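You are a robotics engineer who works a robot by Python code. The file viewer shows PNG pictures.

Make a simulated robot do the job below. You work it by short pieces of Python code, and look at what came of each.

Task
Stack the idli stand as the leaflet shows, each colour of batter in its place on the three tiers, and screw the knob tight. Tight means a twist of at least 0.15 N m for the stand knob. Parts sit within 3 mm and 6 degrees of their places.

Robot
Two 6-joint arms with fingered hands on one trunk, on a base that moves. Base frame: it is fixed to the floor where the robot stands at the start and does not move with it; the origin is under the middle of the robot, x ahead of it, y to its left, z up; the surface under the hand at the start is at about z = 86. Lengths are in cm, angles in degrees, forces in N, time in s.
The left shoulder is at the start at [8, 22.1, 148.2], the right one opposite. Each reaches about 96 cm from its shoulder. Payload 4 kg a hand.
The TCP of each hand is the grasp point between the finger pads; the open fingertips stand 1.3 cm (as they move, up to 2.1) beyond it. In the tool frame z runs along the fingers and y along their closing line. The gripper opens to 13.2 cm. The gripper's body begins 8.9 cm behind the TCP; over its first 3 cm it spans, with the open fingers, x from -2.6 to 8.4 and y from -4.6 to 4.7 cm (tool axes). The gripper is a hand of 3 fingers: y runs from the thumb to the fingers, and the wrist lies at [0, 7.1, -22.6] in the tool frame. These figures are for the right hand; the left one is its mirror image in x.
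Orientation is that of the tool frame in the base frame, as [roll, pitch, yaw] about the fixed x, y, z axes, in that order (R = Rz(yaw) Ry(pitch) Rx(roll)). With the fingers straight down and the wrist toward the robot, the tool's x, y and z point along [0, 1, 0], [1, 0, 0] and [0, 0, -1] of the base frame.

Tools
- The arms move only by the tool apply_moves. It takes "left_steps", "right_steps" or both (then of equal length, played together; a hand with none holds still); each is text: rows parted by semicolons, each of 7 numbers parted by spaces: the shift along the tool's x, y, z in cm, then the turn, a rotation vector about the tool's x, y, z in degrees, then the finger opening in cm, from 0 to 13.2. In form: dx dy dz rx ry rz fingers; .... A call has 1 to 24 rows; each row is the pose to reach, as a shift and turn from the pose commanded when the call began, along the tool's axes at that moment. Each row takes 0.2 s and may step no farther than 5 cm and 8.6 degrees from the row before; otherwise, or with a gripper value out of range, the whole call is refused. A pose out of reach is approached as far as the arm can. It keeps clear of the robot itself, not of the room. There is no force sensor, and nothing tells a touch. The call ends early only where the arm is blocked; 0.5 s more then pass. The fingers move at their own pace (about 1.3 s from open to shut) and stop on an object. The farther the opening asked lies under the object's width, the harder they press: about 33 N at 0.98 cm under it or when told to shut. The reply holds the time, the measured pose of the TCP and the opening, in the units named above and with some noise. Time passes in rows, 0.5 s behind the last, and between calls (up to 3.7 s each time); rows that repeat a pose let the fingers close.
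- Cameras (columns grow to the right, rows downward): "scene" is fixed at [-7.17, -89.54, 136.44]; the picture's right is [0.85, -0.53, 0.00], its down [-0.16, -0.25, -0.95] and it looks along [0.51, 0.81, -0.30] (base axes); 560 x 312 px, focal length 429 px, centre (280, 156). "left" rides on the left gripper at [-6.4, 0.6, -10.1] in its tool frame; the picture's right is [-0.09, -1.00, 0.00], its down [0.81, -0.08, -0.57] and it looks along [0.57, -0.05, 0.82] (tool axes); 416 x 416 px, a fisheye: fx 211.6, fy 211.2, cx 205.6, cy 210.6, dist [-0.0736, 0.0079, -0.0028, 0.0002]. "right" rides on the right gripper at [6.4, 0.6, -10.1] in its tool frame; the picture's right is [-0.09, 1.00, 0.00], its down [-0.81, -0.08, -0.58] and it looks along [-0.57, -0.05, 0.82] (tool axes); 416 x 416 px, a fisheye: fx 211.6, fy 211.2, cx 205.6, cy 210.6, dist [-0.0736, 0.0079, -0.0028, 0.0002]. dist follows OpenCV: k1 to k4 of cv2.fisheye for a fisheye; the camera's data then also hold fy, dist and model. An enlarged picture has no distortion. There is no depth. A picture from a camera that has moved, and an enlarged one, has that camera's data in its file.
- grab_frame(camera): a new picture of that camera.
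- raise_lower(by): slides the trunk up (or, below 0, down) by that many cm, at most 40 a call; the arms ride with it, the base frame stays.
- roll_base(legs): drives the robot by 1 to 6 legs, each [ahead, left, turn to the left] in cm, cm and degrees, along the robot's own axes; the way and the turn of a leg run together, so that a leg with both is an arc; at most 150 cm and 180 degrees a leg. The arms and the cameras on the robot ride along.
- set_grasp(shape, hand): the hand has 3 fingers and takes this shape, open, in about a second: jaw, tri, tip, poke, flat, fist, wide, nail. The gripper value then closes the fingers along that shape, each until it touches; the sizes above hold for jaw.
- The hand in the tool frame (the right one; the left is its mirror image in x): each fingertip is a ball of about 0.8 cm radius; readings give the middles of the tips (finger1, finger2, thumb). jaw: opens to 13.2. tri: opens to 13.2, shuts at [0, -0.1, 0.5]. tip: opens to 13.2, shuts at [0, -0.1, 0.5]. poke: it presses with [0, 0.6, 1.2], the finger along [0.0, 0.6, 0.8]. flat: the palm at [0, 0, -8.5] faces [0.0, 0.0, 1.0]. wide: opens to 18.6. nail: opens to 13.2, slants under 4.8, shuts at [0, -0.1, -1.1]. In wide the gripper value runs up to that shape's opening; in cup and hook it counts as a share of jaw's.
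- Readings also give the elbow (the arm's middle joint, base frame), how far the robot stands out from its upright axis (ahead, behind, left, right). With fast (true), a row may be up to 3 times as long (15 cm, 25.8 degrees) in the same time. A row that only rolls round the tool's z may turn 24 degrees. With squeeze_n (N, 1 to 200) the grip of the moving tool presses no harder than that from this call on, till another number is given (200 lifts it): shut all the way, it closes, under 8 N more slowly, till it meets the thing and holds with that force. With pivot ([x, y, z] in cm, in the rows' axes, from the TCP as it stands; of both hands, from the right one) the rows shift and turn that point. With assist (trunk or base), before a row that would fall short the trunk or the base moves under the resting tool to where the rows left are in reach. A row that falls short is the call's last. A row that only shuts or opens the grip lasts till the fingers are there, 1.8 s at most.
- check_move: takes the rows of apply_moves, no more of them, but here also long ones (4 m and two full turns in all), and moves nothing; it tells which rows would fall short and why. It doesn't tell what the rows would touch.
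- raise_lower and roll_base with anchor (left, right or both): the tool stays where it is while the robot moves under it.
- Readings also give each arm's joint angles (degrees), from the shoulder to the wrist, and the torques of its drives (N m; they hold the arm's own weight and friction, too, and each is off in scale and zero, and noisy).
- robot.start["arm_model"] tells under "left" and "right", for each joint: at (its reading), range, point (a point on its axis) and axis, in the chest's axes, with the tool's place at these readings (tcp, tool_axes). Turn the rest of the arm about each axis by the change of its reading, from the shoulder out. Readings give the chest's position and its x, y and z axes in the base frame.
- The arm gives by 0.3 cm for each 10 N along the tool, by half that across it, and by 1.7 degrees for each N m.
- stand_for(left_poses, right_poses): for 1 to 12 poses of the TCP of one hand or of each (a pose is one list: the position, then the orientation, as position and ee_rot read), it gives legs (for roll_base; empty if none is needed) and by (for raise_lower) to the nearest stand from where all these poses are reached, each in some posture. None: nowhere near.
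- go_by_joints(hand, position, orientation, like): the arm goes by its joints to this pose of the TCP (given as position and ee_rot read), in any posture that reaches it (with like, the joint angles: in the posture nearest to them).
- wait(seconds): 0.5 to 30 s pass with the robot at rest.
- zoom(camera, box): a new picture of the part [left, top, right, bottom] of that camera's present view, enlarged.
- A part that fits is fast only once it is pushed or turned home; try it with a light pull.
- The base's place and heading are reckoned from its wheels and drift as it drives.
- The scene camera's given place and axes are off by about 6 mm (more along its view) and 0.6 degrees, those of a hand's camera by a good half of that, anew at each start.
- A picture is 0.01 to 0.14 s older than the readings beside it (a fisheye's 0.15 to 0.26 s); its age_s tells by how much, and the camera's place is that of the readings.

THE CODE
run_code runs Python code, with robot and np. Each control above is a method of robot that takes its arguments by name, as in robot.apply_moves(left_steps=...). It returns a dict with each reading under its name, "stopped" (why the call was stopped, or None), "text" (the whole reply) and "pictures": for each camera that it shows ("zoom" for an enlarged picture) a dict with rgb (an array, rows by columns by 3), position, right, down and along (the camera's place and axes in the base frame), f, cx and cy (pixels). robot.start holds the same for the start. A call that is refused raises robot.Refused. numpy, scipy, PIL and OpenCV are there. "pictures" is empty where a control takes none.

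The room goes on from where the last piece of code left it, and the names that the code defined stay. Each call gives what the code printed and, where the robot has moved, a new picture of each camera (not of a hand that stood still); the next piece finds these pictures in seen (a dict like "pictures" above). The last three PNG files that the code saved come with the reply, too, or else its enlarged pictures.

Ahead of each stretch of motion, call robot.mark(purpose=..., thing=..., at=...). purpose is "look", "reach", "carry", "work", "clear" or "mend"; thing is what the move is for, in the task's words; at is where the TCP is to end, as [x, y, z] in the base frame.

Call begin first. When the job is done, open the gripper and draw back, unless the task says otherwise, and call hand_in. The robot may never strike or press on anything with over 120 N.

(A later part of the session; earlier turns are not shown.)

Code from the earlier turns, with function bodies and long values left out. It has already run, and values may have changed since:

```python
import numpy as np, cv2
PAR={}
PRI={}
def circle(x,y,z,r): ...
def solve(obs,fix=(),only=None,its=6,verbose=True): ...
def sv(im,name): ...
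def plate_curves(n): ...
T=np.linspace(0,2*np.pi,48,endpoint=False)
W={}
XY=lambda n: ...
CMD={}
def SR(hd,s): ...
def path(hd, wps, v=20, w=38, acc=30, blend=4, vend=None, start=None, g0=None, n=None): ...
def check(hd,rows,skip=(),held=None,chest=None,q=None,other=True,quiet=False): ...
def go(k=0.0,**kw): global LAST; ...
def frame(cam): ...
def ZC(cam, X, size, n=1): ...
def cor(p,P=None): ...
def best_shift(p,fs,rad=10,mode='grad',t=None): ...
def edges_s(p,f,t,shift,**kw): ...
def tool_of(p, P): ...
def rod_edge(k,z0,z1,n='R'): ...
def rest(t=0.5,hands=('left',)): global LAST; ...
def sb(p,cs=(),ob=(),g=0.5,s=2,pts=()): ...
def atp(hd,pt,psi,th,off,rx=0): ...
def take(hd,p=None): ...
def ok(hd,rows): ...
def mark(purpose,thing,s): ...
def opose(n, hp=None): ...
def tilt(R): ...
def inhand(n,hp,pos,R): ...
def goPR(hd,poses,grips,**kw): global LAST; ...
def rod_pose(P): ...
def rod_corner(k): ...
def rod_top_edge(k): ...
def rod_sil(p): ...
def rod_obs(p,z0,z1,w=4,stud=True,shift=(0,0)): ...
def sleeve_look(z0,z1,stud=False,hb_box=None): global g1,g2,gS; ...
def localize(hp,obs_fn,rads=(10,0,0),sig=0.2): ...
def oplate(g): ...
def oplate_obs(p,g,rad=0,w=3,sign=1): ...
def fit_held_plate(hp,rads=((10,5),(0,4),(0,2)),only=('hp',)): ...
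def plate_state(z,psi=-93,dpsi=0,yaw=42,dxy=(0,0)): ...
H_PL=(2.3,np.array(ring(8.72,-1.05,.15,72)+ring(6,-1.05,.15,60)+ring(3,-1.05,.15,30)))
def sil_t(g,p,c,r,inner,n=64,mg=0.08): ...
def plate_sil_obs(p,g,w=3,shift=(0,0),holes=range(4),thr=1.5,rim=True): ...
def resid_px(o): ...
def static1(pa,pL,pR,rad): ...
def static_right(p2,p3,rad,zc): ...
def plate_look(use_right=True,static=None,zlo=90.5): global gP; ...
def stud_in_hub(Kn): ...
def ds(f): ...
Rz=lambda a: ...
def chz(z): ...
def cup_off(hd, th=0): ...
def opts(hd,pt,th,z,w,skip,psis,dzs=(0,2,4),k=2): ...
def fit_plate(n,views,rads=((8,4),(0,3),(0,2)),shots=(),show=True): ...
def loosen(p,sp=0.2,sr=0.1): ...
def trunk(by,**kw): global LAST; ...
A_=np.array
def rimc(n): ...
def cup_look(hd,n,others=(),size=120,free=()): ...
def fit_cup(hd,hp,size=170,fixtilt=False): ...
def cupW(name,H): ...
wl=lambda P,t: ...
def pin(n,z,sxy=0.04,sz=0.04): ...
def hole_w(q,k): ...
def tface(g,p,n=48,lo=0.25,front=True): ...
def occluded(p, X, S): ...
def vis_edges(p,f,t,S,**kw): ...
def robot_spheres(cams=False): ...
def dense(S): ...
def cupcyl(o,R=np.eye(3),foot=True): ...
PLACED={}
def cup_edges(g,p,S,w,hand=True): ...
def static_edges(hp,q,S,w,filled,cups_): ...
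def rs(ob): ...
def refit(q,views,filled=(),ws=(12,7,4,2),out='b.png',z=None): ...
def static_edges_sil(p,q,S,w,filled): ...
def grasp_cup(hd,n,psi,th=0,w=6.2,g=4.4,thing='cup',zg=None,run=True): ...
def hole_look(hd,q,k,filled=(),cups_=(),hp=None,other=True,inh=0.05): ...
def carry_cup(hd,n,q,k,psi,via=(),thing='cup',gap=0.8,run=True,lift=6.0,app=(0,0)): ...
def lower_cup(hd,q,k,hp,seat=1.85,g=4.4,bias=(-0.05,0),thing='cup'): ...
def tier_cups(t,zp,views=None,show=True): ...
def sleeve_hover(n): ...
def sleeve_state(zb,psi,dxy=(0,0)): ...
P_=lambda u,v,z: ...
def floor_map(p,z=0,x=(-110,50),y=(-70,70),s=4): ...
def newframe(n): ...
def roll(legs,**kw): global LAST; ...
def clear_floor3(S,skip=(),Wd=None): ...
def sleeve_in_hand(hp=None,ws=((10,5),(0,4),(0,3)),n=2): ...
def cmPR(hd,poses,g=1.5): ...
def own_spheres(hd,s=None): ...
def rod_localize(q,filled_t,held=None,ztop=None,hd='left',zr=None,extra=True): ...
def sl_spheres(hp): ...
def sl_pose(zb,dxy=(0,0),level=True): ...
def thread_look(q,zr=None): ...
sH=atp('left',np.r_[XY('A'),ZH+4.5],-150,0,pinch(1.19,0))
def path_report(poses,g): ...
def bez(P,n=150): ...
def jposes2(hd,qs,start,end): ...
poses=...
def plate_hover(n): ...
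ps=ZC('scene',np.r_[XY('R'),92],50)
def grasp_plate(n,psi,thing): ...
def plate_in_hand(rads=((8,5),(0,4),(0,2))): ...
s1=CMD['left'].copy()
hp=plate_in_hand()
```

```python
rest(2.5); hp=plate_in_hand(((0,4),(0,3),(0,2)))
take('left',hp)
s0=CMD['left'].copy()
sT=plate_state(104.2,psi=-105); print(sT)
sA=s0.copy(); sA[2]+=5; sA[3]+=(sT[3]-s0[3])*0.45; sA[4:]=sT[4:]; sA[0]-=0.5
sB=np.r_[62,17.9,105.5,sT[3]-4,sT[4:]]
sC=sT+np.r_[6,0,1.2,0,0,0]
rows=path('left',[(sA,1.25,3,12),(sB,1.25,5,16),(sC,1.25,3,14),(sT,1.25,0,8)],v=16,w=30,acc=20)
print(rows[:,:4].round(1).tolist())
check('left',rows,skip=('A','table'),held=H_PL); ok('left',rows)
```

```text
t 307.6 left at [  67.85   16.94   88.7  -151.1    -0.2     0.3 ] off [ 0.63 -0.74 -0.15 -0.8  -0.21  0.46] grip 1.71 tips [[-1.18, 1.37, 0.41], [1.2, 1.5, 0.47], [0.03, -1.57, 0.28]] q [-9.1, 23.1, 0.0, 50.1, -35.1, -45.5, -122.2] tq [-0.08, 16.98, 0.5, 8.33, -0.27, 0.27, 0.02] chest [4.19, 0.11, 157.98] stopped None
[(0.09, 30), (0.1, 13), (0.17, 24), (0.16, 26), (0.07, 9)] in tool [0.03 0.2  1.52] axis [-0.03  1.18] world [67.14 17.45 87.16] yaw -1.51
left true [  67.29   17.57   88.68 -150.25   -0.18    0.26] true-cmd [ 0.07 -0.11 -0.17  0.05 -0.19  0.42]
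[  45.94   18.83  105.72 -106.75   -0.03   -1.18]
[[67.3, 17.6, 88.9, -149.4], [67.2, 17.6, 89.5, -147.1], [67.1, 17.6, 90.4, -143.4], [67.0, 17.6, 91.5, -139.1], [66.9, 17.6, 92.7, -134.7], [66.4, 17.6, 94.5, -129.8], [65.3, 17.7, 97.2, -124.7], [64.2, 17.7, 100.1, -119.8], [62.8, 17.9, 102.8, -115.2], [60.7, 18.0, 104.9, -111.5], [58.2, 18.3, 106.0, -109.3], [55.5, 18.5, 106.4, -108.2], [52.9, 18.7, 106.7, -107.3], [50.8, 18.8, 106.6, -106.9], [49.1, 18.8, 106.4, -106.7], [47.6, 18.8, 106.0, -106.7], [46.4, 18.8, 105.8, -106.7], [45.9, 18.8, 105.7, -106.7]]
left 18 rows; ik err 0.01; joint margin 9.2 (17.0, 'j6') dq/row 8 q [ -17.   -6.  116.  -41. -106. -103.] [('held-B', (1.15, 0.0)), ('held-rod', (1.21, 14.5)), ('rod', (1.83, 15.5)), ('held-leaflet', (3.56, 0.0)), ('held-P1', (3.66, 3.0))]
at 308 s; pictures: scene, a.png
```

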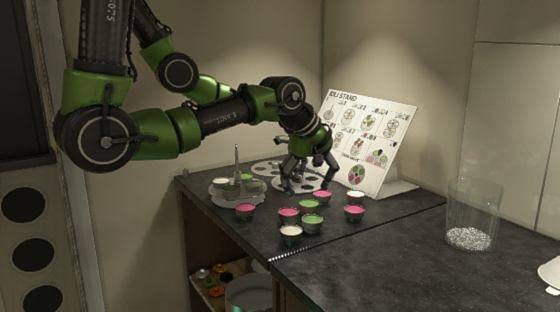

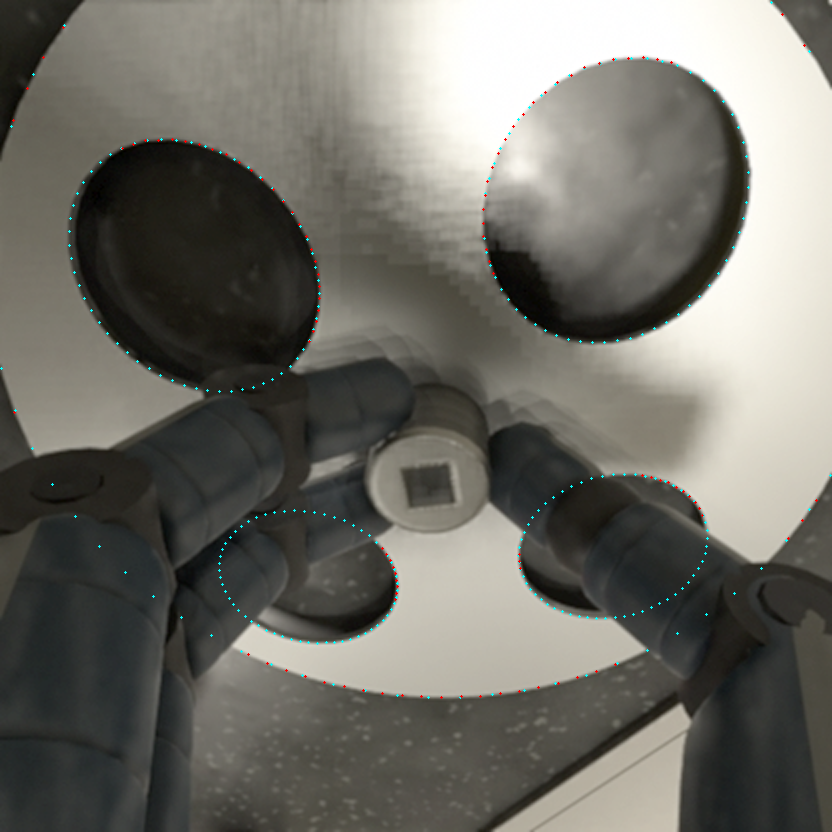

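```python
r=go(left=rows); rest(); del W['A']
hp=plate_in_hand(((4,4),(0,3),(0,2)))
print(ds(plate_look))
```

```text
t 311.6 left at [  46.66   18.46  105.9  -107.6    -0.1    -1.1 ] off [ 0.72 -0.37  0.18 -0.85 -0.07  0.08] grip 1.7 tips [[-1.27, 1.3, 0.45], [1.2, 1.34, 0.5], [0.03, -1.57, 0.28]] q [-16.3, -5.3, 0.0, 115.8, -40.8, -105.6, -103.3] tq [-0.39, 7.08, 0.4, 8.72, -0.42, 0.03, 0.04] chest [3.99, 0.18, 157.92] stopped None
t 312.1 left at [  46.61   18.47  105.91 -107.6    -0.1    -1.1 ] off [ 0.67 -0.36  0.19 -0.85 -0.07  0.08] grip 1.7 tips [[-1.27, 1.3, 0.45], [1.2, 1.34, 0.5], [0.03, -1.57, 0.28]] q [-16.3, -5.3, 0.0, 115.9, -40.8, -105.6, -103.3] tq [-0.06, 7.73, 0.6, 8.2, -0.45, 0.1, 0.01] chest [3.99, 0.18, 157.92] stopped None
[(0.1, 33), (0.16, 14), (0.18, 23), (0.34, 25), (0.04, 9)] in tool [0.03 0.18 1.53] axis [0.02 0.79] world [ 45.99  18.53 104.32] yaw 42.63
frame + NULL 'left' () =Kn, Kn 'shot' =s opose + NULL 'hp' Kn () =gP gP + NULL PAR () 0 2 =zc range + NULL 3 () =i (0, 0.15) PRI s '_p' i (0, 0.1) PRI s '_r' i ZT + NULL 'left' (100, 85, 310, 265) 2 () =pa ZT + NULL 'left' (120, 40, 290, 110) 2 () =pb ZC + NULL 'scene' XY + NULL 'R' () zc 1.5 - + 93 3 () =ps ZT + NULL 'left' (20, 105, 100, 215) 2 () =pL ZT + NULL 'left' (325, 85, 385, 125) 2 () =pR 'hp' s '_' + 'Rx' 'Ry' =only PAR 'Rx' 0.03 PRI 'Rx' PAR 'Ry' 0.03 PRI 'Ry' use_right frame + NULL 'right' () =Rn, Rn 'shot' =sr, only append + NULL|self sr '_' + () range + NULL 3 () =i (0, 0.15) PRI sr '_p' i (0, 0.1) PRI sr '_r' i proj + NULL cor + NULL Rn () np array + NULL|self (-8, 8) a b =a (-6, 6) =b PAR 'Rx' a + PAR 'Ry' b + zc =b =a () () =u ZT + NULL 'right' u min + NULL|self 0 () 3 - u max + NULL|self 0 () 3 + 3 () =pr proj + NULL cor + NULL Rn () np array + NULL|self (-7, 7) a b z =a (-6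, 6) =b 87 min + NULL zc 2 - 97 () =z PAR 'Rx' a + PAR 'Ry' b + z =z =b =a () () =u ZT + NULL 'right' u min + NULL|self 0 () 3 - u max + NULL|self 0 () 3 + 3 () =pr2 ((8, 4), (0, 3), (0, 2)) =rad =w plate_sil_obs + NULL pa gP w () plate_sil_obs + NULL pb gP w () ('holes',) () + =o1 rad best_shift + NULL ps oplate + NULL gP () rad () (0, 0) =sh plate_sil_obs + NULL ps gP min + NULL w 3 () sh 0.8 ('thr',) () =o2 =o5 zc 3.5 - zlo bool(>) o5 rod_sil + NULL ps () k =k edges + NULL ps rod_edge + NULL k zlo min + NULL zc 3.3 - 100.8 () () np linspace + NULL|self 0 1 24 () 3 1 ('w', 'thr') () =k += =o5 static static pa, pL pR rad () =o3 =o4 use_right rad best_shift + NULL pr oplate + NULL gP () rad () (0, 0) =sh plate_sil_obs + NULL pr gP min + NULL w 3 () sh 0.8 ('thr',) () =o4 zc 5.5 - zlo bool(>) o5 rod_sil + NULL pr () k =k edges + NULL pr rod_edge + NULL k zlo min + NULL zc 5 - 100.8 () () np linspace + NULL|self 0 1 24 () 4 1 ('w', 'thr') () =k += =o5 zlo 91 bool(<) o4 base_obs + NULL pr2 rad () += =o4 o5 =x x 0.3 x 'sig' solve + NULL o1 o2 + o3 + o4 + o5 + only False ('only', 'verbose') () =sd gP + NULL PAR () =o_ =R_ opose + NULL 'hp' () PAR () =oo =RR print + NULL 'px' o1 o2 o3 o4 o5 x =x any + NULL x () resid_px + NULL x () =x 'rod' np round + NULL|self XY + NULL 'R' () 3 () tolist + NULL|self () () print + NULL 'in tool' oo round + NULL|self 3 () tolist + NULL|self () np degrees + NULL|self np arcsin + NULL|self RR None 2 2 () () () print + NULL 'plate - rod' o_ np r_ XY + NULL 'R' () 0 - round + NULL|self 3 () tolist + NULL|self () 'tilt' tilt + NULL R_ () 'yaw' round + NULL float + NULL np degrees + NULL|self np arctan2 + NULL|self R_ (1, 0) R_ (0, 0) () () 90 % () 2 () 'shot' np array + NULL|self 'pr' k i =k range + NULL 3 () =i PAR s '_' k i =i =k () () range + NULL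 4 () k =k rod_edge + NULL k 90 min + NULL PAR 'zsh' zc () () =rc =k ZC + NULL 'left' o_ (0, 0, 1.9) + 70 2 () =ph sv + NULL np hstack + NULL|self sb + NULL pa oplate + NULL gP () o1 o3 + 0.8 1 ('g', 's') () sb + NULL ph 0.8 1 ('g', 's') () () 'a.png' () sv + NULL sb + NULL ps oplate + NULL gP () rc + o2 o5 + 0.7 ('g',) () 'b.png' () use_right sv + NULL sb + NULL pr oplate + NULL gP () rc + o4 o5 + 0.7 ('g',) () 'c.png' () Kn =b =a =z =b =a =k =k =x =i =k =k
at 312 s; pictures: scene, left, a.png
```

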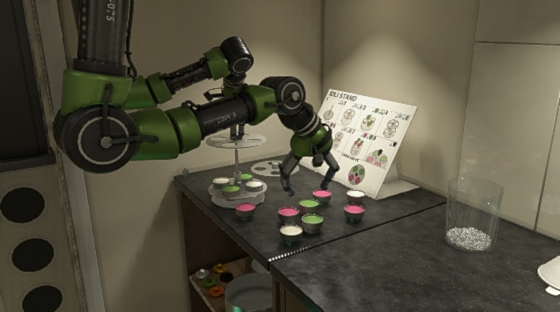

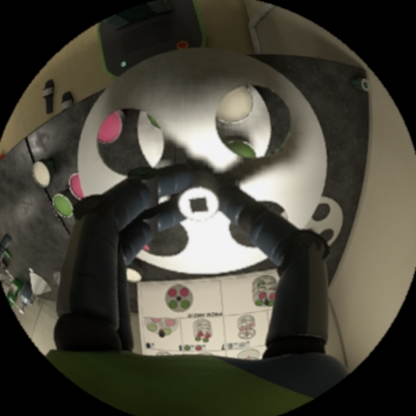

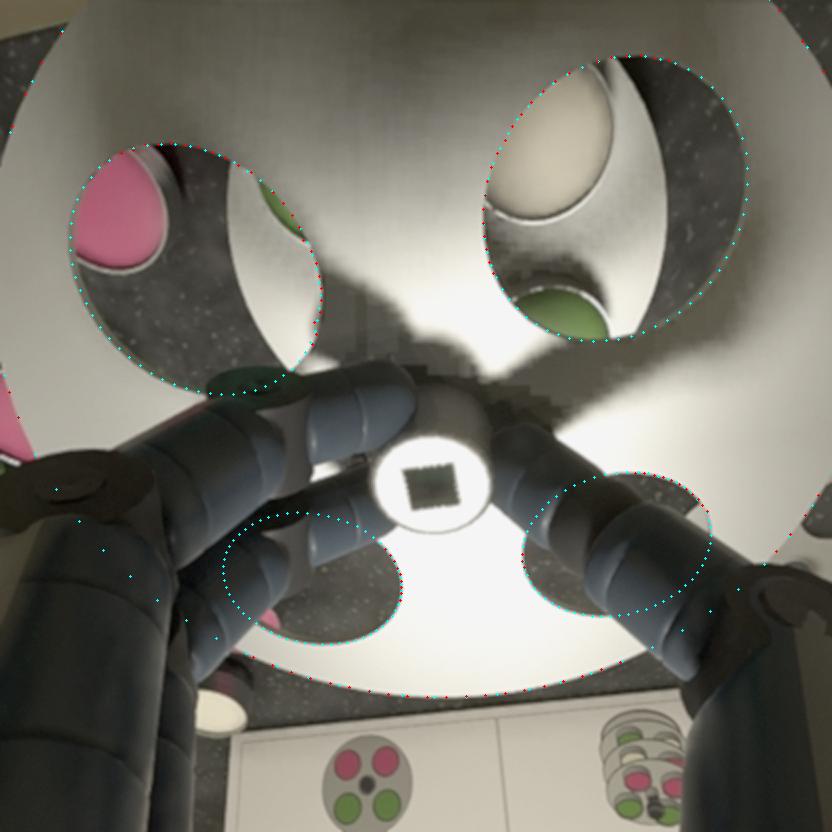

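```python
def hidden_by_plate(p,X,g,margin=0.25):
    o,R=g(PAR); c=R.T@(cor(p)['position']-o); Y=(X-o)@R
    u=c[2]/(c[2]-Y[:,2]); I=c[:2]+u[:,None]*(Y[:,:2]-c[:2])
    hit=(u>0)&(u<1)&(np.linalg.norm(I,axis=1)<8.7+margin)
    for k in range(4): hit&=np.linalg.norm(I-5.3*A_([np.cos(k*np.pi/2),np.sin(k*np.pi/2)]),axis=1)>2.2-margin-0.1
    return hit
def vis2(p,f,t,S,g,**kw):
    t=np.asarray(t,float); t=t[~hidden_by_plate(p,f(PAR,t),g)]
    return vis_edges(p,f,t,S,**kw)
def held_plate_edges(p,g,S,w,thr=1.5):
    cs=oplate(g); ob=[]
    for i,c_ in enumerate(cs):
        t=sil_t(g,p,(0,0),8.7,False,96) if i==0 else sil_t(g,p,(5.3*np.cos((i-1)*np.pi/2),5.3*np.sin((i-1)*np.pi/2)),2.2,True)
        ob.append(vis_edges(p,c_,t,S,w=w,thr=thr))
    return [x for x in ob if x is not None]
def plate_look2(qb,zlo,use_right=True):
    hp=frame('left'); s=loosen(hp,0.15,0.12); g=opose('hp',hp); gq=opose(qb); zc=g(PAR)[0][2]
    z=ZC('left',g(PAR)[0]+[0,0,0.7],215,2); ps=ZC('scene',np.r_[XY('R'),zc-1.5],70,3)
    only=['hp',s+'_','Rx','Ry']; PRI['Rx']=(45.91,0.03); PRI['Ry']=(18.61,0.03)
    SR_=robot_spheres()[1]; SRd=dense(SR_); SRf=np.r_[SRd[:27],SRd[len(SR_):]]
    Sc=np.concatenate([cupcyl(v,foot=False) for v in PLACED.values()])
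    if use_right:
        pr=ZC('right',np.r_[XY('R'),(zc+gq(PAR)[0][2])/2],125,3); sr=loosen(pr,0.2,0.15); only.append(sr+'_')
    for w in (7,4,2):
        o,R=g(PAR); S,Sh=own_spheres('left',tool_of(hp,PAR)); hub=A_([np.r_[o+R[:,2]*zz,1.25] for zz in (0.3,0.8,1.3)])
        Sr=A_([[PAR['Rx'],PAR['Ry'],zz,0.5 if zz>zlo else 1.15] for zz in np.arange(88,103,0.4)])
        Sra=Sr[Sr[:,2]>zc]
        o1=held_plate_edges(z,g,np.r_[S,hub,Sra],min(w,3),2)
        o2=held_plate_edges(ps,g,np.r_[Sh,hub,SRd,Sra],w,0.8)
        t=sil_t(gq,z,(0,0),8.7,False,240)
        o3=[vis2(z,oplate(gq)[0],t,np.r_[S,hub,Sc],g,w=w,thr=4)]+[vis2(hp,rimc(n),T,S,g,w=2,mode='ridge',thr=1.5,sm=0.7) for n in ('p1','c2','p2','g3','p4','c3') if n in W]
        o5=[vis2(ps,rod_edge(k,zlo,100.9),np.linspace(0,1,30),np.r_[Sh,hub,SRd],g,w=3,thr=1.2) for k in rod_sil(ps)]
        o4=[]
        if use_right:
            o4=held_plate_edges(pr,g,np.r_[Sh,hub,SRf,Sra],w,1.0)+[vis2(pr,oplate(gq)[0],sil_t(gq,pr,(0,0),8.7,False,96),np.r_[SRf,Sc,Sr],g,w=w,thr=2)]
            o4+=[vis2(pr,rod_edge(k,zlo,100.9),np.linspace(0,1,24),np.r_[Sh,hub,SRf],g,w=w,thr=1.2) for k in rod_sil(pr)]
        o3,o4,o5=[[x for x in l if x is not None] for l in (o3,o4,o5)]
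        for x in o5: x['sig']=0.3
        solve(o1+o2+o3+o4+o5,only=tuple(only),verbose=False)
    o,R=g(PAR); oo,RR=opose('hp')(PAR)
    print('left',rs(o1),rs(o3),'\nscene',rs(o2),rs(o5),'\nright',rs(o4))
    print('in tool',oo.round(2),np.degrees(RR[:2,2]).round(1),'rod',np.round(XY('R'),2),'shot',np.round([PAR[s+'_'+a+str(i)] for a in 'pr' for i in range(3)],2))
    print('plate - rod',(o-np.r_[XY('R'),0]).round(2),'tilt',tilt(R).round(2),'yaw %.2f'%(np.degrees(np.arctan2(R[1,0],R[0,0]))%90))
    rc=[rod_edge(k,zlo,101.12) for k in range(4)]
    ph=ZC('left',o+[0,0,1.9],70,2)
    sv(np.hstack([sb(z,oplate(g)+oplate(gq)[:1],o1+o3,g=0.8,s=1),sb(ph,g=0.8,s=1)]+([sb(pr,oplate(g)+rc+oplate(gq)[:1],o4,g=0.7,s=1)] if use_right else [])),'a.png')
    sv(sb(ps,oplate(g)+rc,o2+o5,g=0.7,s=2),'b.png')
    take('left',hp)
    return hp
hp=plate_look2('q1',94.6)
```

```text
left [(0.14, 38), (0.14, 14), (0.42, 24), (0.24, 24), (0.06, 9)] [(0.31, 68), (0.43, 19), (0.44, 27), (0.14, 16), (0.24, 21), (0.58, 14)] 
scene [(0.23, 20), (0.25, 13), (0.18, 19), (0.18, 32), (0.25, 33)] [(0.11, 18), (0.06, 18)] 
right [(0.96, 20), (1.08, 23), (1.34, 5), (1.02, 26), (0.3, 16), (0.06, 23), (0.11, 24)]
in tool [0.03 0.18 1.52] [0.2 0.6] rod [45.91 18.62] shot [ 0.24  0.02  0.03  0.22  0.09 -0.2 ]
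plate - rod [  0.12   0.17 104.3 ] tilt [0.45 0.49] yaw 42.77
left true [  46.07   19.    105.81 -106.52   -0.12   -1.24] true-cmd [ 0.13  0.17  0.09  0.23 -0.09 -0.06]
at 312 s; pictures: a.png, b.png
```

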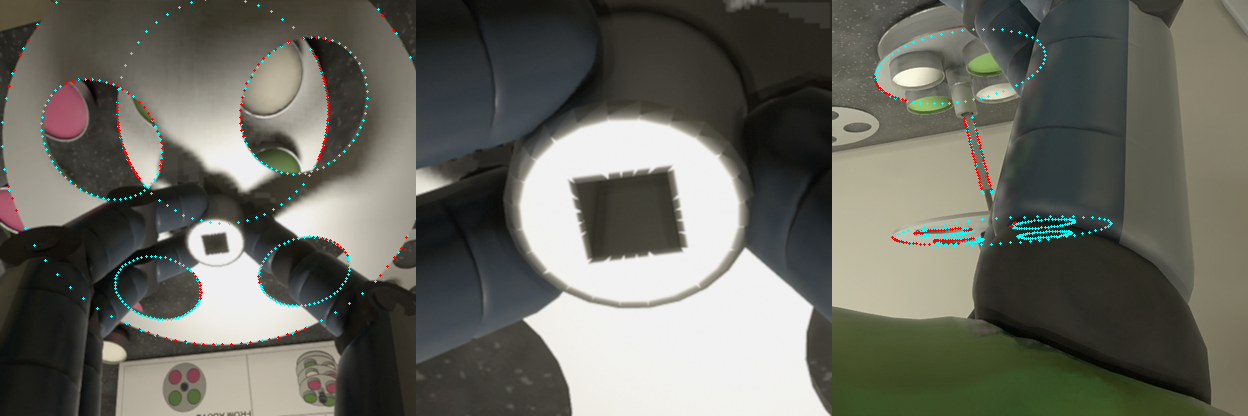

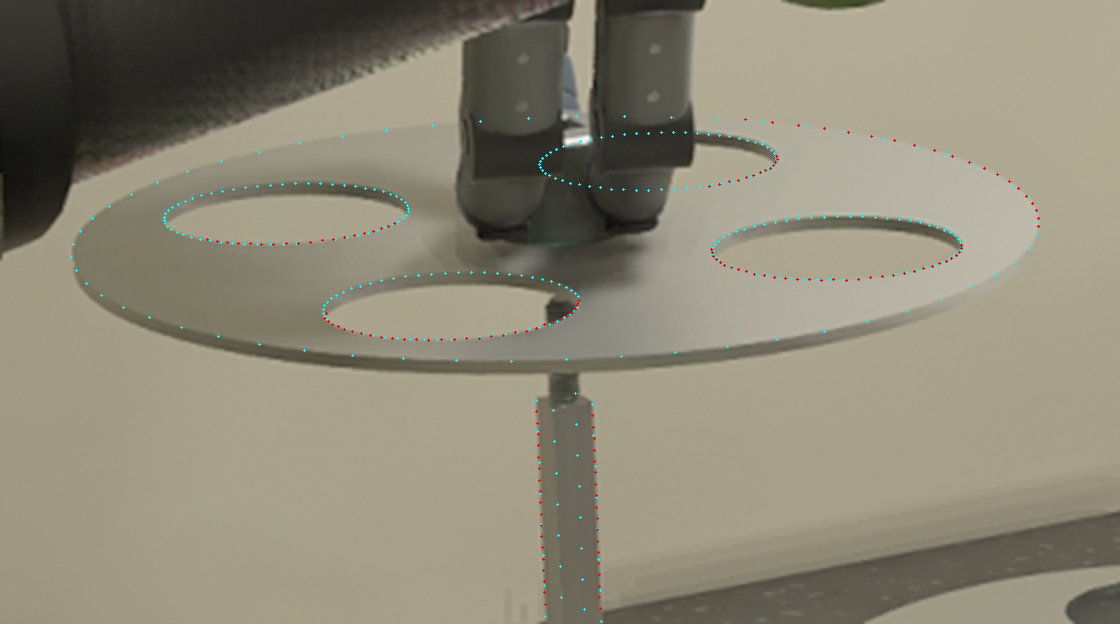

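```python
import inspect
for f in [plate_state,plate_look2,go,path,rest,mark,take,pin,refit]:
    print('==',f.__name__); ds(f)
```

```text
== plate_state
== plate_look2
== go
== path
== rest
== mark
== take
== pin
== refit
at 312 s; pictures: none, as the robot has not moved
```

```python
for f in [plate_state,plate_look2,go,path,rest,mark,take,pin,refit]:
    print('==',f.__name__); print(ds(f))
```

```text
== plate_state
place_state + NULL 'left' 'hp' np r_ np array + NULL|self XY + NULL 'R' () () dxy + z psi, yaw ('yaw',) () =s_ dpsi place_state + NULL 'left' 'hp' np r_ np array + NULL|self XY + NULL 'R' () () dxy + z s_ 3 dpsi + () =s_ s_
== plate_look2
frame + NULL 'left' () =hp loosen + NULL hp 0.15 0.12 () =s opose + NULL 'hp' hp () =g opose + NULL qb () =gq, g PAR () 0 2 =zc ZC + NULL 'left' g PAR () 0 (0, 0, 0.7) + 215 2 () =z ZC + NULL 'scene' np r_ XY + NULL 'R' () zc 1.5 - 70 3 () =ps 'hp' s '_' + 'Rx' 'Ry' =only (45.91, 0.03) PRI 'Rx' (18.61, 0.03) PRI 'Ry' robot_spheres + NULL () 1 =SR_ dense + NULL SR_ () =SRd np r_ SRd None 27 SRd len + NULL SR_ () None =SRf np concatenate + NULL|self PLACED values + NULL|self () v =v cupcyl + NULL v False ('foot',) () =v () =Sc use_right ZC + NULL 'right' np r_ XY + NULL 'R' () zc, gq PAR () 0 2 + 2 / 125 3 () =pr loosen + NULL pr 0.2 0.15 () =sr only append + NULL|self sr '_' + () (7, 4, 2) =w g PAR () =o =R own_spheres + NULL 'left' tool_of + NULL hp PAR () () =S =Sh A_ + NULL (0.3, 0.8, 1.3) zz =zz np r_ o R None None 2 zz * + 1.25 =zz () =hub A_ + NULL np arange + NULL|self 88 103 0.4 () zz =zz PAR 'Rx' PAR 'Ry' zz zz zlo bool(>) 0.5 1.15 =zz () =Sr Sr Sr None None 2 zc > =Sra held_plate_edges + NULL z, g np r_ S hub Sra min + NULL w 3 () 2 () =o1 held_plate_edges + NULL ps, g np r_ Sh hub SRd Sra w 0.8 () =o2 sil_t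 + NULL gq, z (0, 0) 8.7 False 240 () =t vis2 + NULL z oplate + NULL gq () 0 t np r_ S hub Sc g w 4 ('w', 'thr') () ('p1', 'c2', 'p2', 'g3', 'p4', 'c3') n =n n W vis2 + NULL hp rimc + NULL n () T S g 2 'ridge' 1.5 0.7 ('w', 'mode', 'thr', 'sm') () =n + =o3 rod_sil + NULL ps () k =k vis2 + NULL ps rod_edge + NULL k zlo 100.9 () np linspace + NULL|self 0 1 30 () np r_ Sh hub SRd g 3 1.2 ('w', 'thr') () =o5 =k =o4 use_right held_plate_edges + NULL pr g np r_ Sh hub SRf Sra w 1.0 () vis2 + NULL pr oplate + NULL gq () 0 sil_t + NULL gq pr (0, 0) 8.7 False 96 () np r_ SRf, Sc Sr g w 2 ('w', 'thr') () + =o4 o4 rod_sil + NULL pr () k =k vis2 + NULL pr rod_edge + NULL k zlo 100.9 () np linspace + NULL|self 0 1 24 () np r_ Sh hub SRf g w 1.2 ('w', 'thr') () =k += =o4 o3 o4 o5 l x =l l x =x x x =x =x =l =o3 =o4 =o5 o5 =x 0.3 x 'sig' solve + NULL o1 o2 + o3 + o4 + o5 + tuple + NULL only () False ('only', 'verbose') () g PAR () =o =R opose + NULL 'hp' () PAR () =oo =RR print + NULL 'left' rs + NULL o1 () rs + NULL o3 () '\nscene' rs + NULL o2 () rs + NULL o5 () '\nright' rs + NULL o4 () () print + NULL 'in tool' oo round + NULL|self 2 () np degrees + NULL|self RR None 2 2 () round + NULL|self 1 () 'rod' np round + NULL|self XY + NULL 'R' () 2 () 'shot' np round + NULL|self 'pr' a i =a range + NULL 3 () =i PAR s '_' + a + str + NULL i () + =i =a 2 () () print + NULL 'plate - rod' o np r_ XY + NULL 'R' () 0 - round + NULL|self 2 () 'tilt' tilt + NULL R () round + NULL|self 2 () 'yaw %.2f' np degrees + NULL|self np arctan2 + NULL|self R (1, 0) R (0, 0) () () 90 % % () range + NULL 4 () k =k rod_edge + NULL k zlo 101.12 () =rc =k ZC + NULL 'left' o (0, 0, 1.9) + 70 2 () =ph sv + NULL np hstack + NULL|self sb + NULL z oplate + NULL g () oplate + NULL gq () None 1 + o1 o3 + 0.8 1 ('g', 's')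 () sb + NULL ph 0.8 1 ('g', 's') () use_right sb + NULL pr oplate + NULL g () rc + oplate + NULL gq () None 1 + o4 0.7 1 ('g', 's') () + () 'a.png' () sv + NULL sb + NULL ps oplate + NULL g () rc + o2 o5 + 0.7 2 ('g', 's') () 'b.png' () take + NULL 'left' hp () hp =v =zz =zz =n =k =k =x =x =l =i =a =k
== go
('left', 'right') hd =hd, hd kw hd np array + NULL|self kw pop + NULL|self hd () () =hs =hd max + NULL <code object <genexpr> at 0x7fcd78202c30, file "<string>", line 76> hs values + NULL|self () () () =N hs =hd np r_ hs, hd np repeat + NULL|self hs, hd -1 None N len + NULL hs, hd () - 0 () hs, hd range + NULL 0 N 24 () =i robot apply_moves () hs items + NULL|self () hd v =hd, v hd '_steps' + fmt + NULL hd, v i, i 24 + () =v =hd kw () =r, r =LAST LOG append + NULL|self r () hs items + NULL|self () =hd, v v, i i 24 + -1 None 6 copy + NULL|self () CMD hd float + NULL v, i i 24 + -1 6 () GRIP hd report + NULL r, hd () r 'stopped' print + NULL r 'text' () RuntimeError + NULL 'stopped' () k sync + NULL r tuple + NULL hs () k () r =hd =v =hd
== path
np r_ start CMD hd start g0 GRIP hd g0 =pts 0 =bl v =sp wps =a pts append + NULL|self np r_ a 0 a 1 pts -1 6 a 1 () bl append + NULL|self len + NULL a () 2 bool(>) a 2 a 2 blend () sp append + NULL|self len + NULL a () 3 bool(>) a 3 v () hd v w <code object dist at 0x5585e483a5b0, file "<string>", line 23> =dist =D =V pts 0 =cur range + NULL 1 len + NULL pts () () =i i len + NULL pts () 1 - bool(<) dist pts i 1 - pts i () dist pts i pts i 1 + () =d1 =d0 min + NULL bl i d0 / i 1 bool(>) 0.5 0.9 () =f0 min + NULL bl i d1 / i len + NULL pts () 2 - bool(<) 0.5 0.9 () =f1 pts i pts i 1 - pts i - f0 * + =a, pts i pts i 1 + pts i - f1 * + =b pts i =a np linspace + NULL|self 0 1 40 False ('endpoint',) () =t D append + NULL|self cur a cur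 - t * + () V append + NULL|self sp i () i len + NULL pts () 1 - bool(<) np linspace + NULL|self 0 1 30 False ('endpoint',) () =t D append + NULL|self 1 t - 2 ** a * 2 t * 1 t - * pts i * + t t * b * + () V append + NULL|self sp i sp i 1 + sp i - t * + () b =cur D append + NULL|self pts -1 () V append + NULL|self sp -1 () np array + NULL|self D () =D np array + NULL|self V float () =V np array + NULL|self zip + NULL D None -1 D 1 None () a b =a =b dist a b () =b =a () =ds 0.5 V 0 0.5 V -1 range + NULL len + NULL ds () () =i min + NULL V i 1 + np sqrt + NULL|self V i 2 ** 2 acc * ds i * + () () V i 1 + range + NULL len + NULL ds () () None None -1 =i min + NULL V i np sqrt + NULL|self V i 1 + 2 ** 2 acc * ds i * + () () V i np r_ 0 np cumsum + NULL|self ds 0.5 V 1 None V None -1 + * / () =T max + NULL 1 int + NULL np ceil + NULL|self T -1 0.2 / () () n 0 () =N np arange + NULL|self 1 N 1 + () N / T -1 * =tt np stack + NULL|self range + NULL 7 () k =k np interp + NULL|self tt T D None None k () =k 1 () =b =a =k
== rest
robot wait + NULL|self t ('seconds',) () =LAST hands =hd report + NULL LAST hd () LAST
== mark
robot mark + NULL|self purpose, thing s None 3 v =v round + NULL float + NULL v () 1 () =v ('purpose', 'thing', 'at') () =v
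== take
p frame + NULL hd () =p true_state + NULL p () =s print + NULL hd 'true' s round + NULL|self 2 () 'true-cmd' s CMD hd - round + NULL|self 2 () () s CMD hd p
== pin
'x' PAR 'Rx' 0.02 + sxy 'y' PAR 'Ry' sxy 'z' z, sz =k, v =s v PAR n, k + v, s PRI n, k +
== refit
opose + NULL q () =g, views p =p, p get + NULL|self 'shot' () loosen + NULL p 0.2 0.15 () =shots =p dict + NULL zip + NULL ('left', 'right') robot_spheres + NULL () () () =SS g PAR () 0 2 =zq np concatenate + NULL|self PLACED values + NULL|self () v =v cupcyl + NULL v False ('foot',) () =v A_ + NULL np arange + NULL|self zq 0.8 + 103 0.4 () zz =zz PAR 'Rx' PAR 'Ry' zz, zz zq 2 + bool(>) 0.5 1.2 =zz () + () =Spl ws =w =obs views =p Spl =S SS =hd SS hd =Sa dense + NULL Sa () =Sh S append + NULL|self p 'cam' hd bool(==) np r_ Sh None 27 Sh len + NULL Sa () None Sh () obs static_edges_sil + NULL p, q np concatenate + NULL|self S () w, filled () += =obs solve + NULL obs, q tuple + NULL <code object <genexpr> at 0x7fcd7798c930, file "code130", line 14> shots () () + False ('only', 'verbose') () g PAR () =o =R print + NULL q rs + NULL obs () 'pos' o round + NULL|self 2 () 'tilt' tilt + NULL R () round + NULL|self 2 () 'yaw %.2f' np degrees + NULL|self np arctan2 + NULL|self R (1, 0) R (0, 0) () () % () views p =p sb + NULL p oplate + NULL g () obs 0.7 1 ('g', 's') () =ims =p min + NULL <code object <genexpr> at 0x7fcd78219ac0, file "code130", line 17> ims () () =hh sv + NULL np hstack + NULL|self ims i =i i i shape 0 hh - 2 // None None hh =i () out () =p =v =zz =p =i
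at 312 s; pictures: none, as the robot has not moved
```

```python
s1=plate_state(103.6,psi=-106,yaw=42); s2=plate_state(101.6,psi=-106,yaw=42)
print(s1.round(2),s2.round(2),CMD['left'])
rows=path('left',[(np.r_[s1],1.25,0.3,2),(s2,1.25,0,3)],v=3,w=8,acc=8)
print(len(rows)); print(np.round(rows,2))
print(check('left',rows,held=None,skip=('rod',)))
print(ok('left',rows))
```

```text
[  45.94   18.81  105.12 -107.29    0.18   -0.64] [  45.94   18.81  103.12 -107.29    0.18   -0.64] [  46.07   19.    105.81 -106.52   -0.12   -1.24]
7
[[  46.03   18.95  105.61 -106.74   -0.03   -1.07    1.25]
 [  45.97   18.86  105.27 -107.1     0.11   -0.79    1.25]
 [  45.94   18.81  104.82 -107.29    0.18   -0.64    1.25]
 [  45.94   18.81  104.3  -107.29    0.18   -0.64    1.25]
 [  45.94   18.81  103.77 -107.29    0.18   -0.64    1.25]
 [  45.94   18.81  103.33 -107.29    0.18   -0.64    1.25]
 [  45.94   18.81  103.12 -107.29    0.18   -0.64    1.25]]
left 7 rows; ik err 0.00; joint margin 9.4 (0.0, 'j6') dq/row 1 q [ -17.   -6.  112.  -40. -102. -100.] [('sl2', (7.38, 6.0)), ('P1', (10.17, 6.0)), ('1BL', (10.35, 6.0)), ('1FR', (10.39, 6.0)), ('1BR', (10.41, 6.0))]
(array([ -17.12,   -6.26,  112.04,  -40.34, -102.07, -100.29]), np.float64(0.002352465170438677), np.float64(9.392692964494813), {'p1': (15.64, 6.0), 'p2': (21.16, 6.0), 'p3': (23.83, 6.0), 'p4': (32.74, 6.0), 'g2': (22.3, 6.0), 'g3': (27.07, 6.0), 'c2': (28.28, 6.0), 'c3': (32.45, 6.0), 'B': (24.1, 6.0), 'S1': (27.67, 6.0), 'base': (15.27, 6.0), 'knob': (42.73, 6.0), 'glass': (51.0, 6.0), 'sl': (12.47, 6.0), 'P1': (10.17, 6.0), '1BL': (10.35, 6.0), '1BR': (10.41, 6.0), '1FR': (10.39, 6.0), '1FL': (10.45, 6.0), 'sl2': (7.38, 6.0), 'lwall': (18.37, 6.0), 'bwall': (48.35, 0.0), 'table': (15.64, 6.0), 'leaflet': (35.85, 6.0),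 'leafback': (36.0, 6.0), 'arm': (20.12, 6.0)})
None
at 312 s; pictures: scene
```

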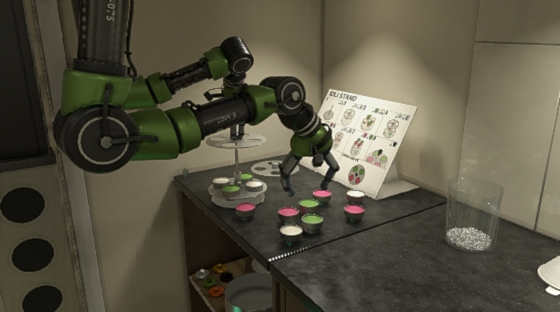

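View /tmp/a.png

```text
The path /tmp/a.png does not exist. Please provide a valid path.
```

```python
mark('carry','second plate',plate_state(94.58,psi=-106,yaw=42))
go(left=rows)
rest()
hp=plate_look2('q1',94.6)
```

```text
t 313.8 left at [  46.38   18.38  103.18 -108.1     0.1    -0.7 ] off [ 0.44 -0.43  0.06 -0.81 -0.08 -0.06] grip 1.7 tips [[-1.27, 1.3, 0.45], [1.2, 1.34, 0.5], [0.03, -1.57, 0.28]] q [-16.9, -6.5, 0.0, 112.3, -40.5, -101.9, -100.2] tq [0.28, 6.9, 0.57, 8.29, -0.47, 0.14, 0.05] chest [3.99, 0.18, 157.92] stopped None
t 314.3 left at [  46.38   18.38  103.18 -108.1     0.1    -0.7 ] off [ 0.44 -0.43  0.06 -0.81 -0.08 -0.06] grip 1.7 tips [[-1.27, 1.3, 0.45], [1.2, 1.34, 0.5], [0.03, -1.57, 0.28]] q [-16.9, -6.5, 0.0, 112.3, -40.5, -101.9, -100.2] tq [-0.13, 6.86, 0.53, 8.72, -0.47, 0.04, 0.01] chest [4.0, 0.18, 157.92] stopped None
left [(0.09, 39), (0.1, 14), (0.41, 24), (0.32, 23), (0.1, 9)] [(0.36, 58), (0.45, 14), (0.39, 28), (0.16, 20), (0.08, 22), (0.48, 17)] 
scene [(0.14, 43), (0.21, 13), (0.09, 30), (0.16, 32), (0.13, 34)] [(0.19, 21), (0.13, 20)] 
right [(1.92, 4), (0.66, 14), (0.39, 9), (0.92, 21), (1.4, 15), (0.25, 17), (0.39, 18)]
in tool [0.02 0.18 1.52] [0.1 0.6] rod [45.95 18.69] shot [ 0.26  0.08  0.09  0.19  0.19 -0.1 ]
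plate - rod [ -0.04  -0.06 101.61] tilt [ 0.26 -0.02] yaw 42.16
left true [  45.95   18.82  103.13 -107.18   -0.12   -0.67] true-cmd [ 0.01  0.01  0.01  0.11 -0.3  -0.03]
at 314 s; pictures: scene, left, a.png, b.png
```

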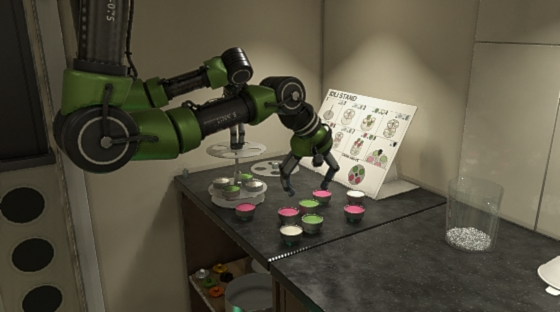

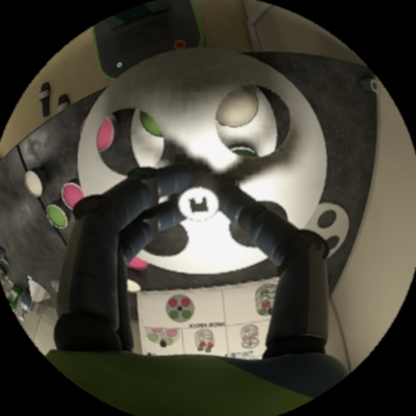

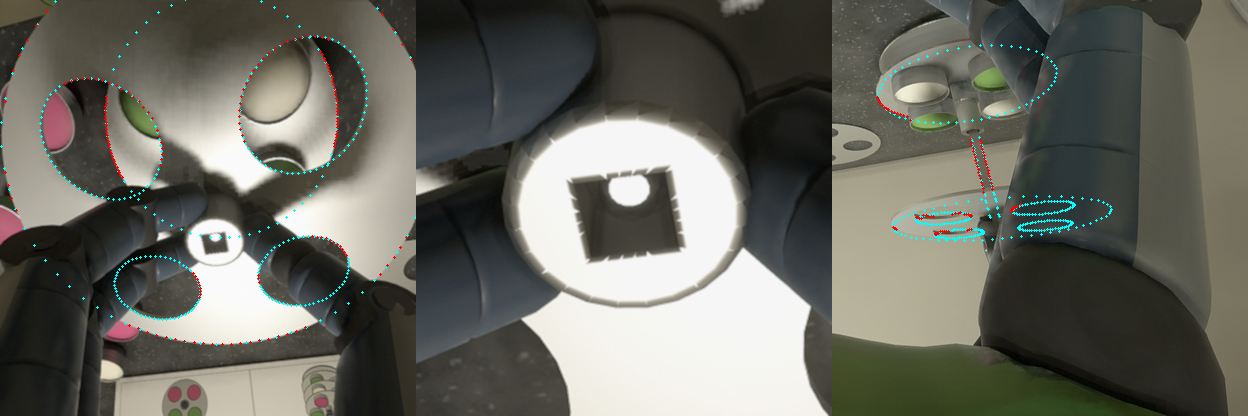

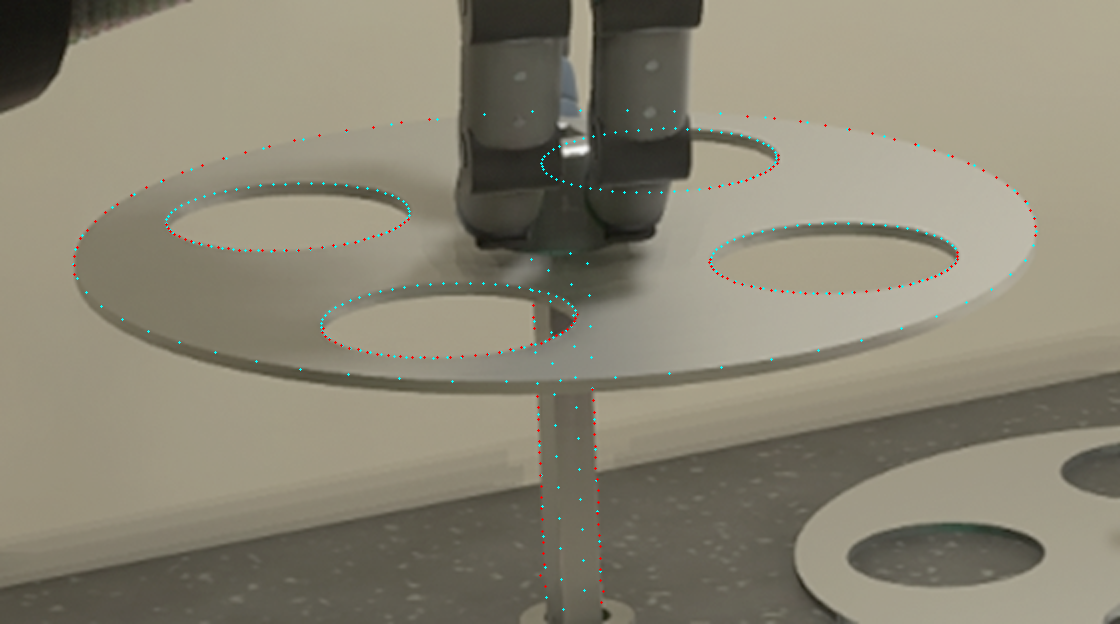

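```python
s1=plate_state(101.3,psi=-106,yaw=42); s2=plate_state(99.9,psi=-106,yaw=42)
print(s1.round(2),s2.round(2),CMD['left'].round(2))
rows=path('left',[(s1,1.25,0.1,2),(s2,1.25,0,2.5)],v=2.5,w=8,acc=8)
print(len(rows))
go(left=rows)
rest()
hp=plate_look2('q1',94.6,use_right=False)
```

```text
[  45.98   18.88  102.82 -107.35    0.14   -0.62] [  45.98   18.88  101.42 -107.35    0.14   -0.62] [  45.95   18.82  103.13 -107.18   -0.12   -0.67]
5
t 315.6 left at [  46.43   18.38  101.41 -108.6     0.5    -0.7 ] off [ 0.45 -0.5  -0.01 -1.25  0.36 -0.08] grip 1.75 tips [[-1.27, 1.3, 0.45], [1.18, 1.42, 0.36], [-0.01, -1.68, 0.33]] q [-16.9, -7.1, 0.0, 110.1, -39.9, -99.2, -98.5] tq [-0.56, 6.84, 0.68, 8.17, -0.46, 0.16, 0.08] chest [4.01, 0.19, 157.91] stopped None
t 316.1 left at [  46.42   18.37  101.4  -108.6     0.5    -0.7 ] off [ 0.44 -0.51 -0.02 -1.25  0.36 -0.08] grip 1.75 tips [[-1.27, 1.3, 0.45], [1.18, 1.42, 0.36], [-0.01, -1.68, 0.33]] q [-16.9, -7.1, 0.0, 110.1, -39.9, -99.1, -98.5] tq [0.44, 7.53, 0.55, 8.52, -0.51, 0.08, -0.02] chest [4.0, 0.18, 157.92] stopped None
left [(0.07, 37), (0.09, 14), (0.29, 24), (0.23, 22), (0.07, 8)] [(0.15, 47), (0.29, 19), (0.33, 26), (0.2, 20), (0.13, 24), (0.45, 16)] 
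scene [(0.11, 44), (0.07, 13), (0.12, 29), (0.16, 31), (0.1, 34)] [(0.2, 14), (0.23, 12)] 
right []
in tool [0.03 0.15 1.5 ] [-0.1 -1.6] rod [45.91 18.61] shot [ 0.21  0.12  0.14  0.24  0.07 -0.07]
plate - rod [ 0.04 -0.01 99.94] tilt [0.33 2.42] yaw 42.03
left true [  45.97   18.78  101.44 -107.78    0.3    -0.83] true-cmd [-0.02 -0.1   0.02 -0.43  0.16 -0.21]
at 316 s; pictures: scene, left, a.png, b.png
```

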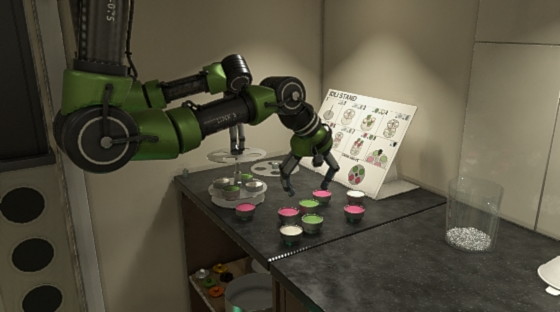

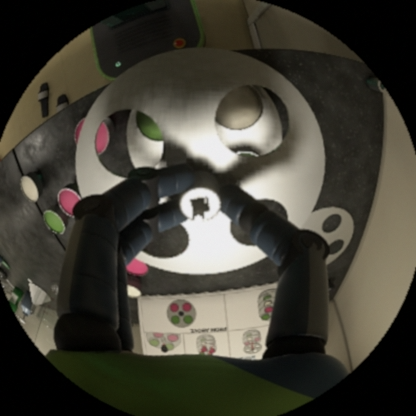

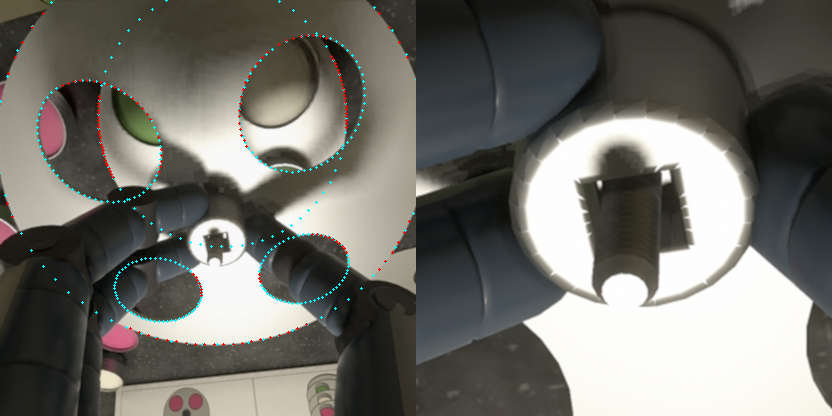

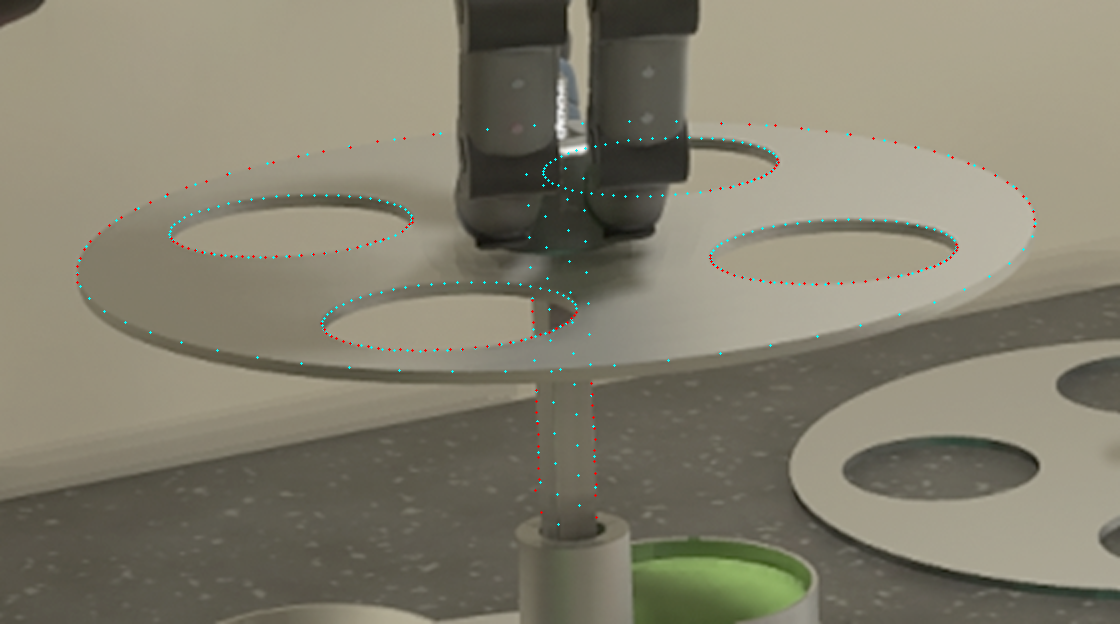

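```python
s1=plate_state(98.5,psi=-106,yaw=42); s2=plate_state(94.75,psi=-106,yaw=42)
print(s1.round(2),s2.round(2),CMD['left'].round(2))
for s in (s1,s2): s[4:6]=0.5*(s[4:6]+CMD['left'][4:6])
rows=path('left',[(s1,1.25,0.5,3),(s2,1.25,0,3.5)],v=3.5,w=8,acc=8)
print(len(rows)); check('left',rows,skip=('rod','sl2'))
go(left=rows)
rest()
hp=plate_look2('q1',94.4,use_right=False)
```

```text
[  45.92   18.72  100.   -107.84   -0.13    1.57] [  45.92   18.72   96.25 -107.84   -0.13    1.57] [  45.97   18.78  101.44 -107.78    0.3    -0.83]
10
left 10 rows; ik err 0.00; joint margin 15.7 (0.0, 'j6') dq/row 1 q [-18.  -7. 101. -40. -93. -93.] [('P1', (3.35, 9.0)), ('1FR', (3.54, 9.0)), ('1BR', (3.57, 9.0)), ('1BL', (3.62, 9.0)), ('1FL', (3.87, 9.0))]
t 318.4 left at [  46.48   18.37   96.3  -108.7     0.2     0.5 ] off [ 0.56 -0.35  0.05 -0.86  0.11  0.13] grip 1.73 tips [[-1.27, 1.3, 0.45], [1.18, 1.42, 0.36], [0.06, -1.59, 0.39]] q [-17.6, -7.3, 0.0, 101.3, -40.6, -92.8, -92.5] tq [0.47, 6.55, 0.6, 7.9, -0.88, 0.01, 0.03] chest [3.99, 0.14, 157.92] stopped None
t 318.9 left at [  46.47   18.37   96.28 -108.7     0.2     0.5 ] off [ 0.55 -0.35  0.03 -0.86  0.11  0.13] grip 1.73 tips [[-1.27, 1.3, 0.45], [1.18, 1.42, 0.36], [0.06, -1.59, 0.39]] q [-17.6, -7.3, 0.0, 101.3, -40.6, -92.8, -92.5] tq [0.45, 6.16, 0.62, 8.34, -0.89, -0.15, -0.02] chest [3.99, 0.14, 157.92] stopped None
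left [(0.21, 32), (0.09, 13), (0.26, 25), (0.18, 24)] [(0.11, 19), (0.09, 32), (0.39, 22), (0.23, 25), (0.1, 47)] 
scene [(0.21, 42), (0.07, 12), (0.12, 32), (0.21, 32), (0.16, 33)] [] 
right []
in tool [0.02 0.17 1.5 ] [-0.1 -1.2] rod [45.91 18.61] shot [ 0.11  0.07 -0.02  0.1   0.02 -0.08]
plate - rod [ 0.03  0.02 94.76] tilt [0.09 0.79] yaw 42.24
left true [  45.97   18.79   96.26 -107.83    0.09    0.39] true-cmd [0.05 0.06 0.01 0.01 0.   0.02]
at 319 s; pictures: scene, left, a.png, b.png
```

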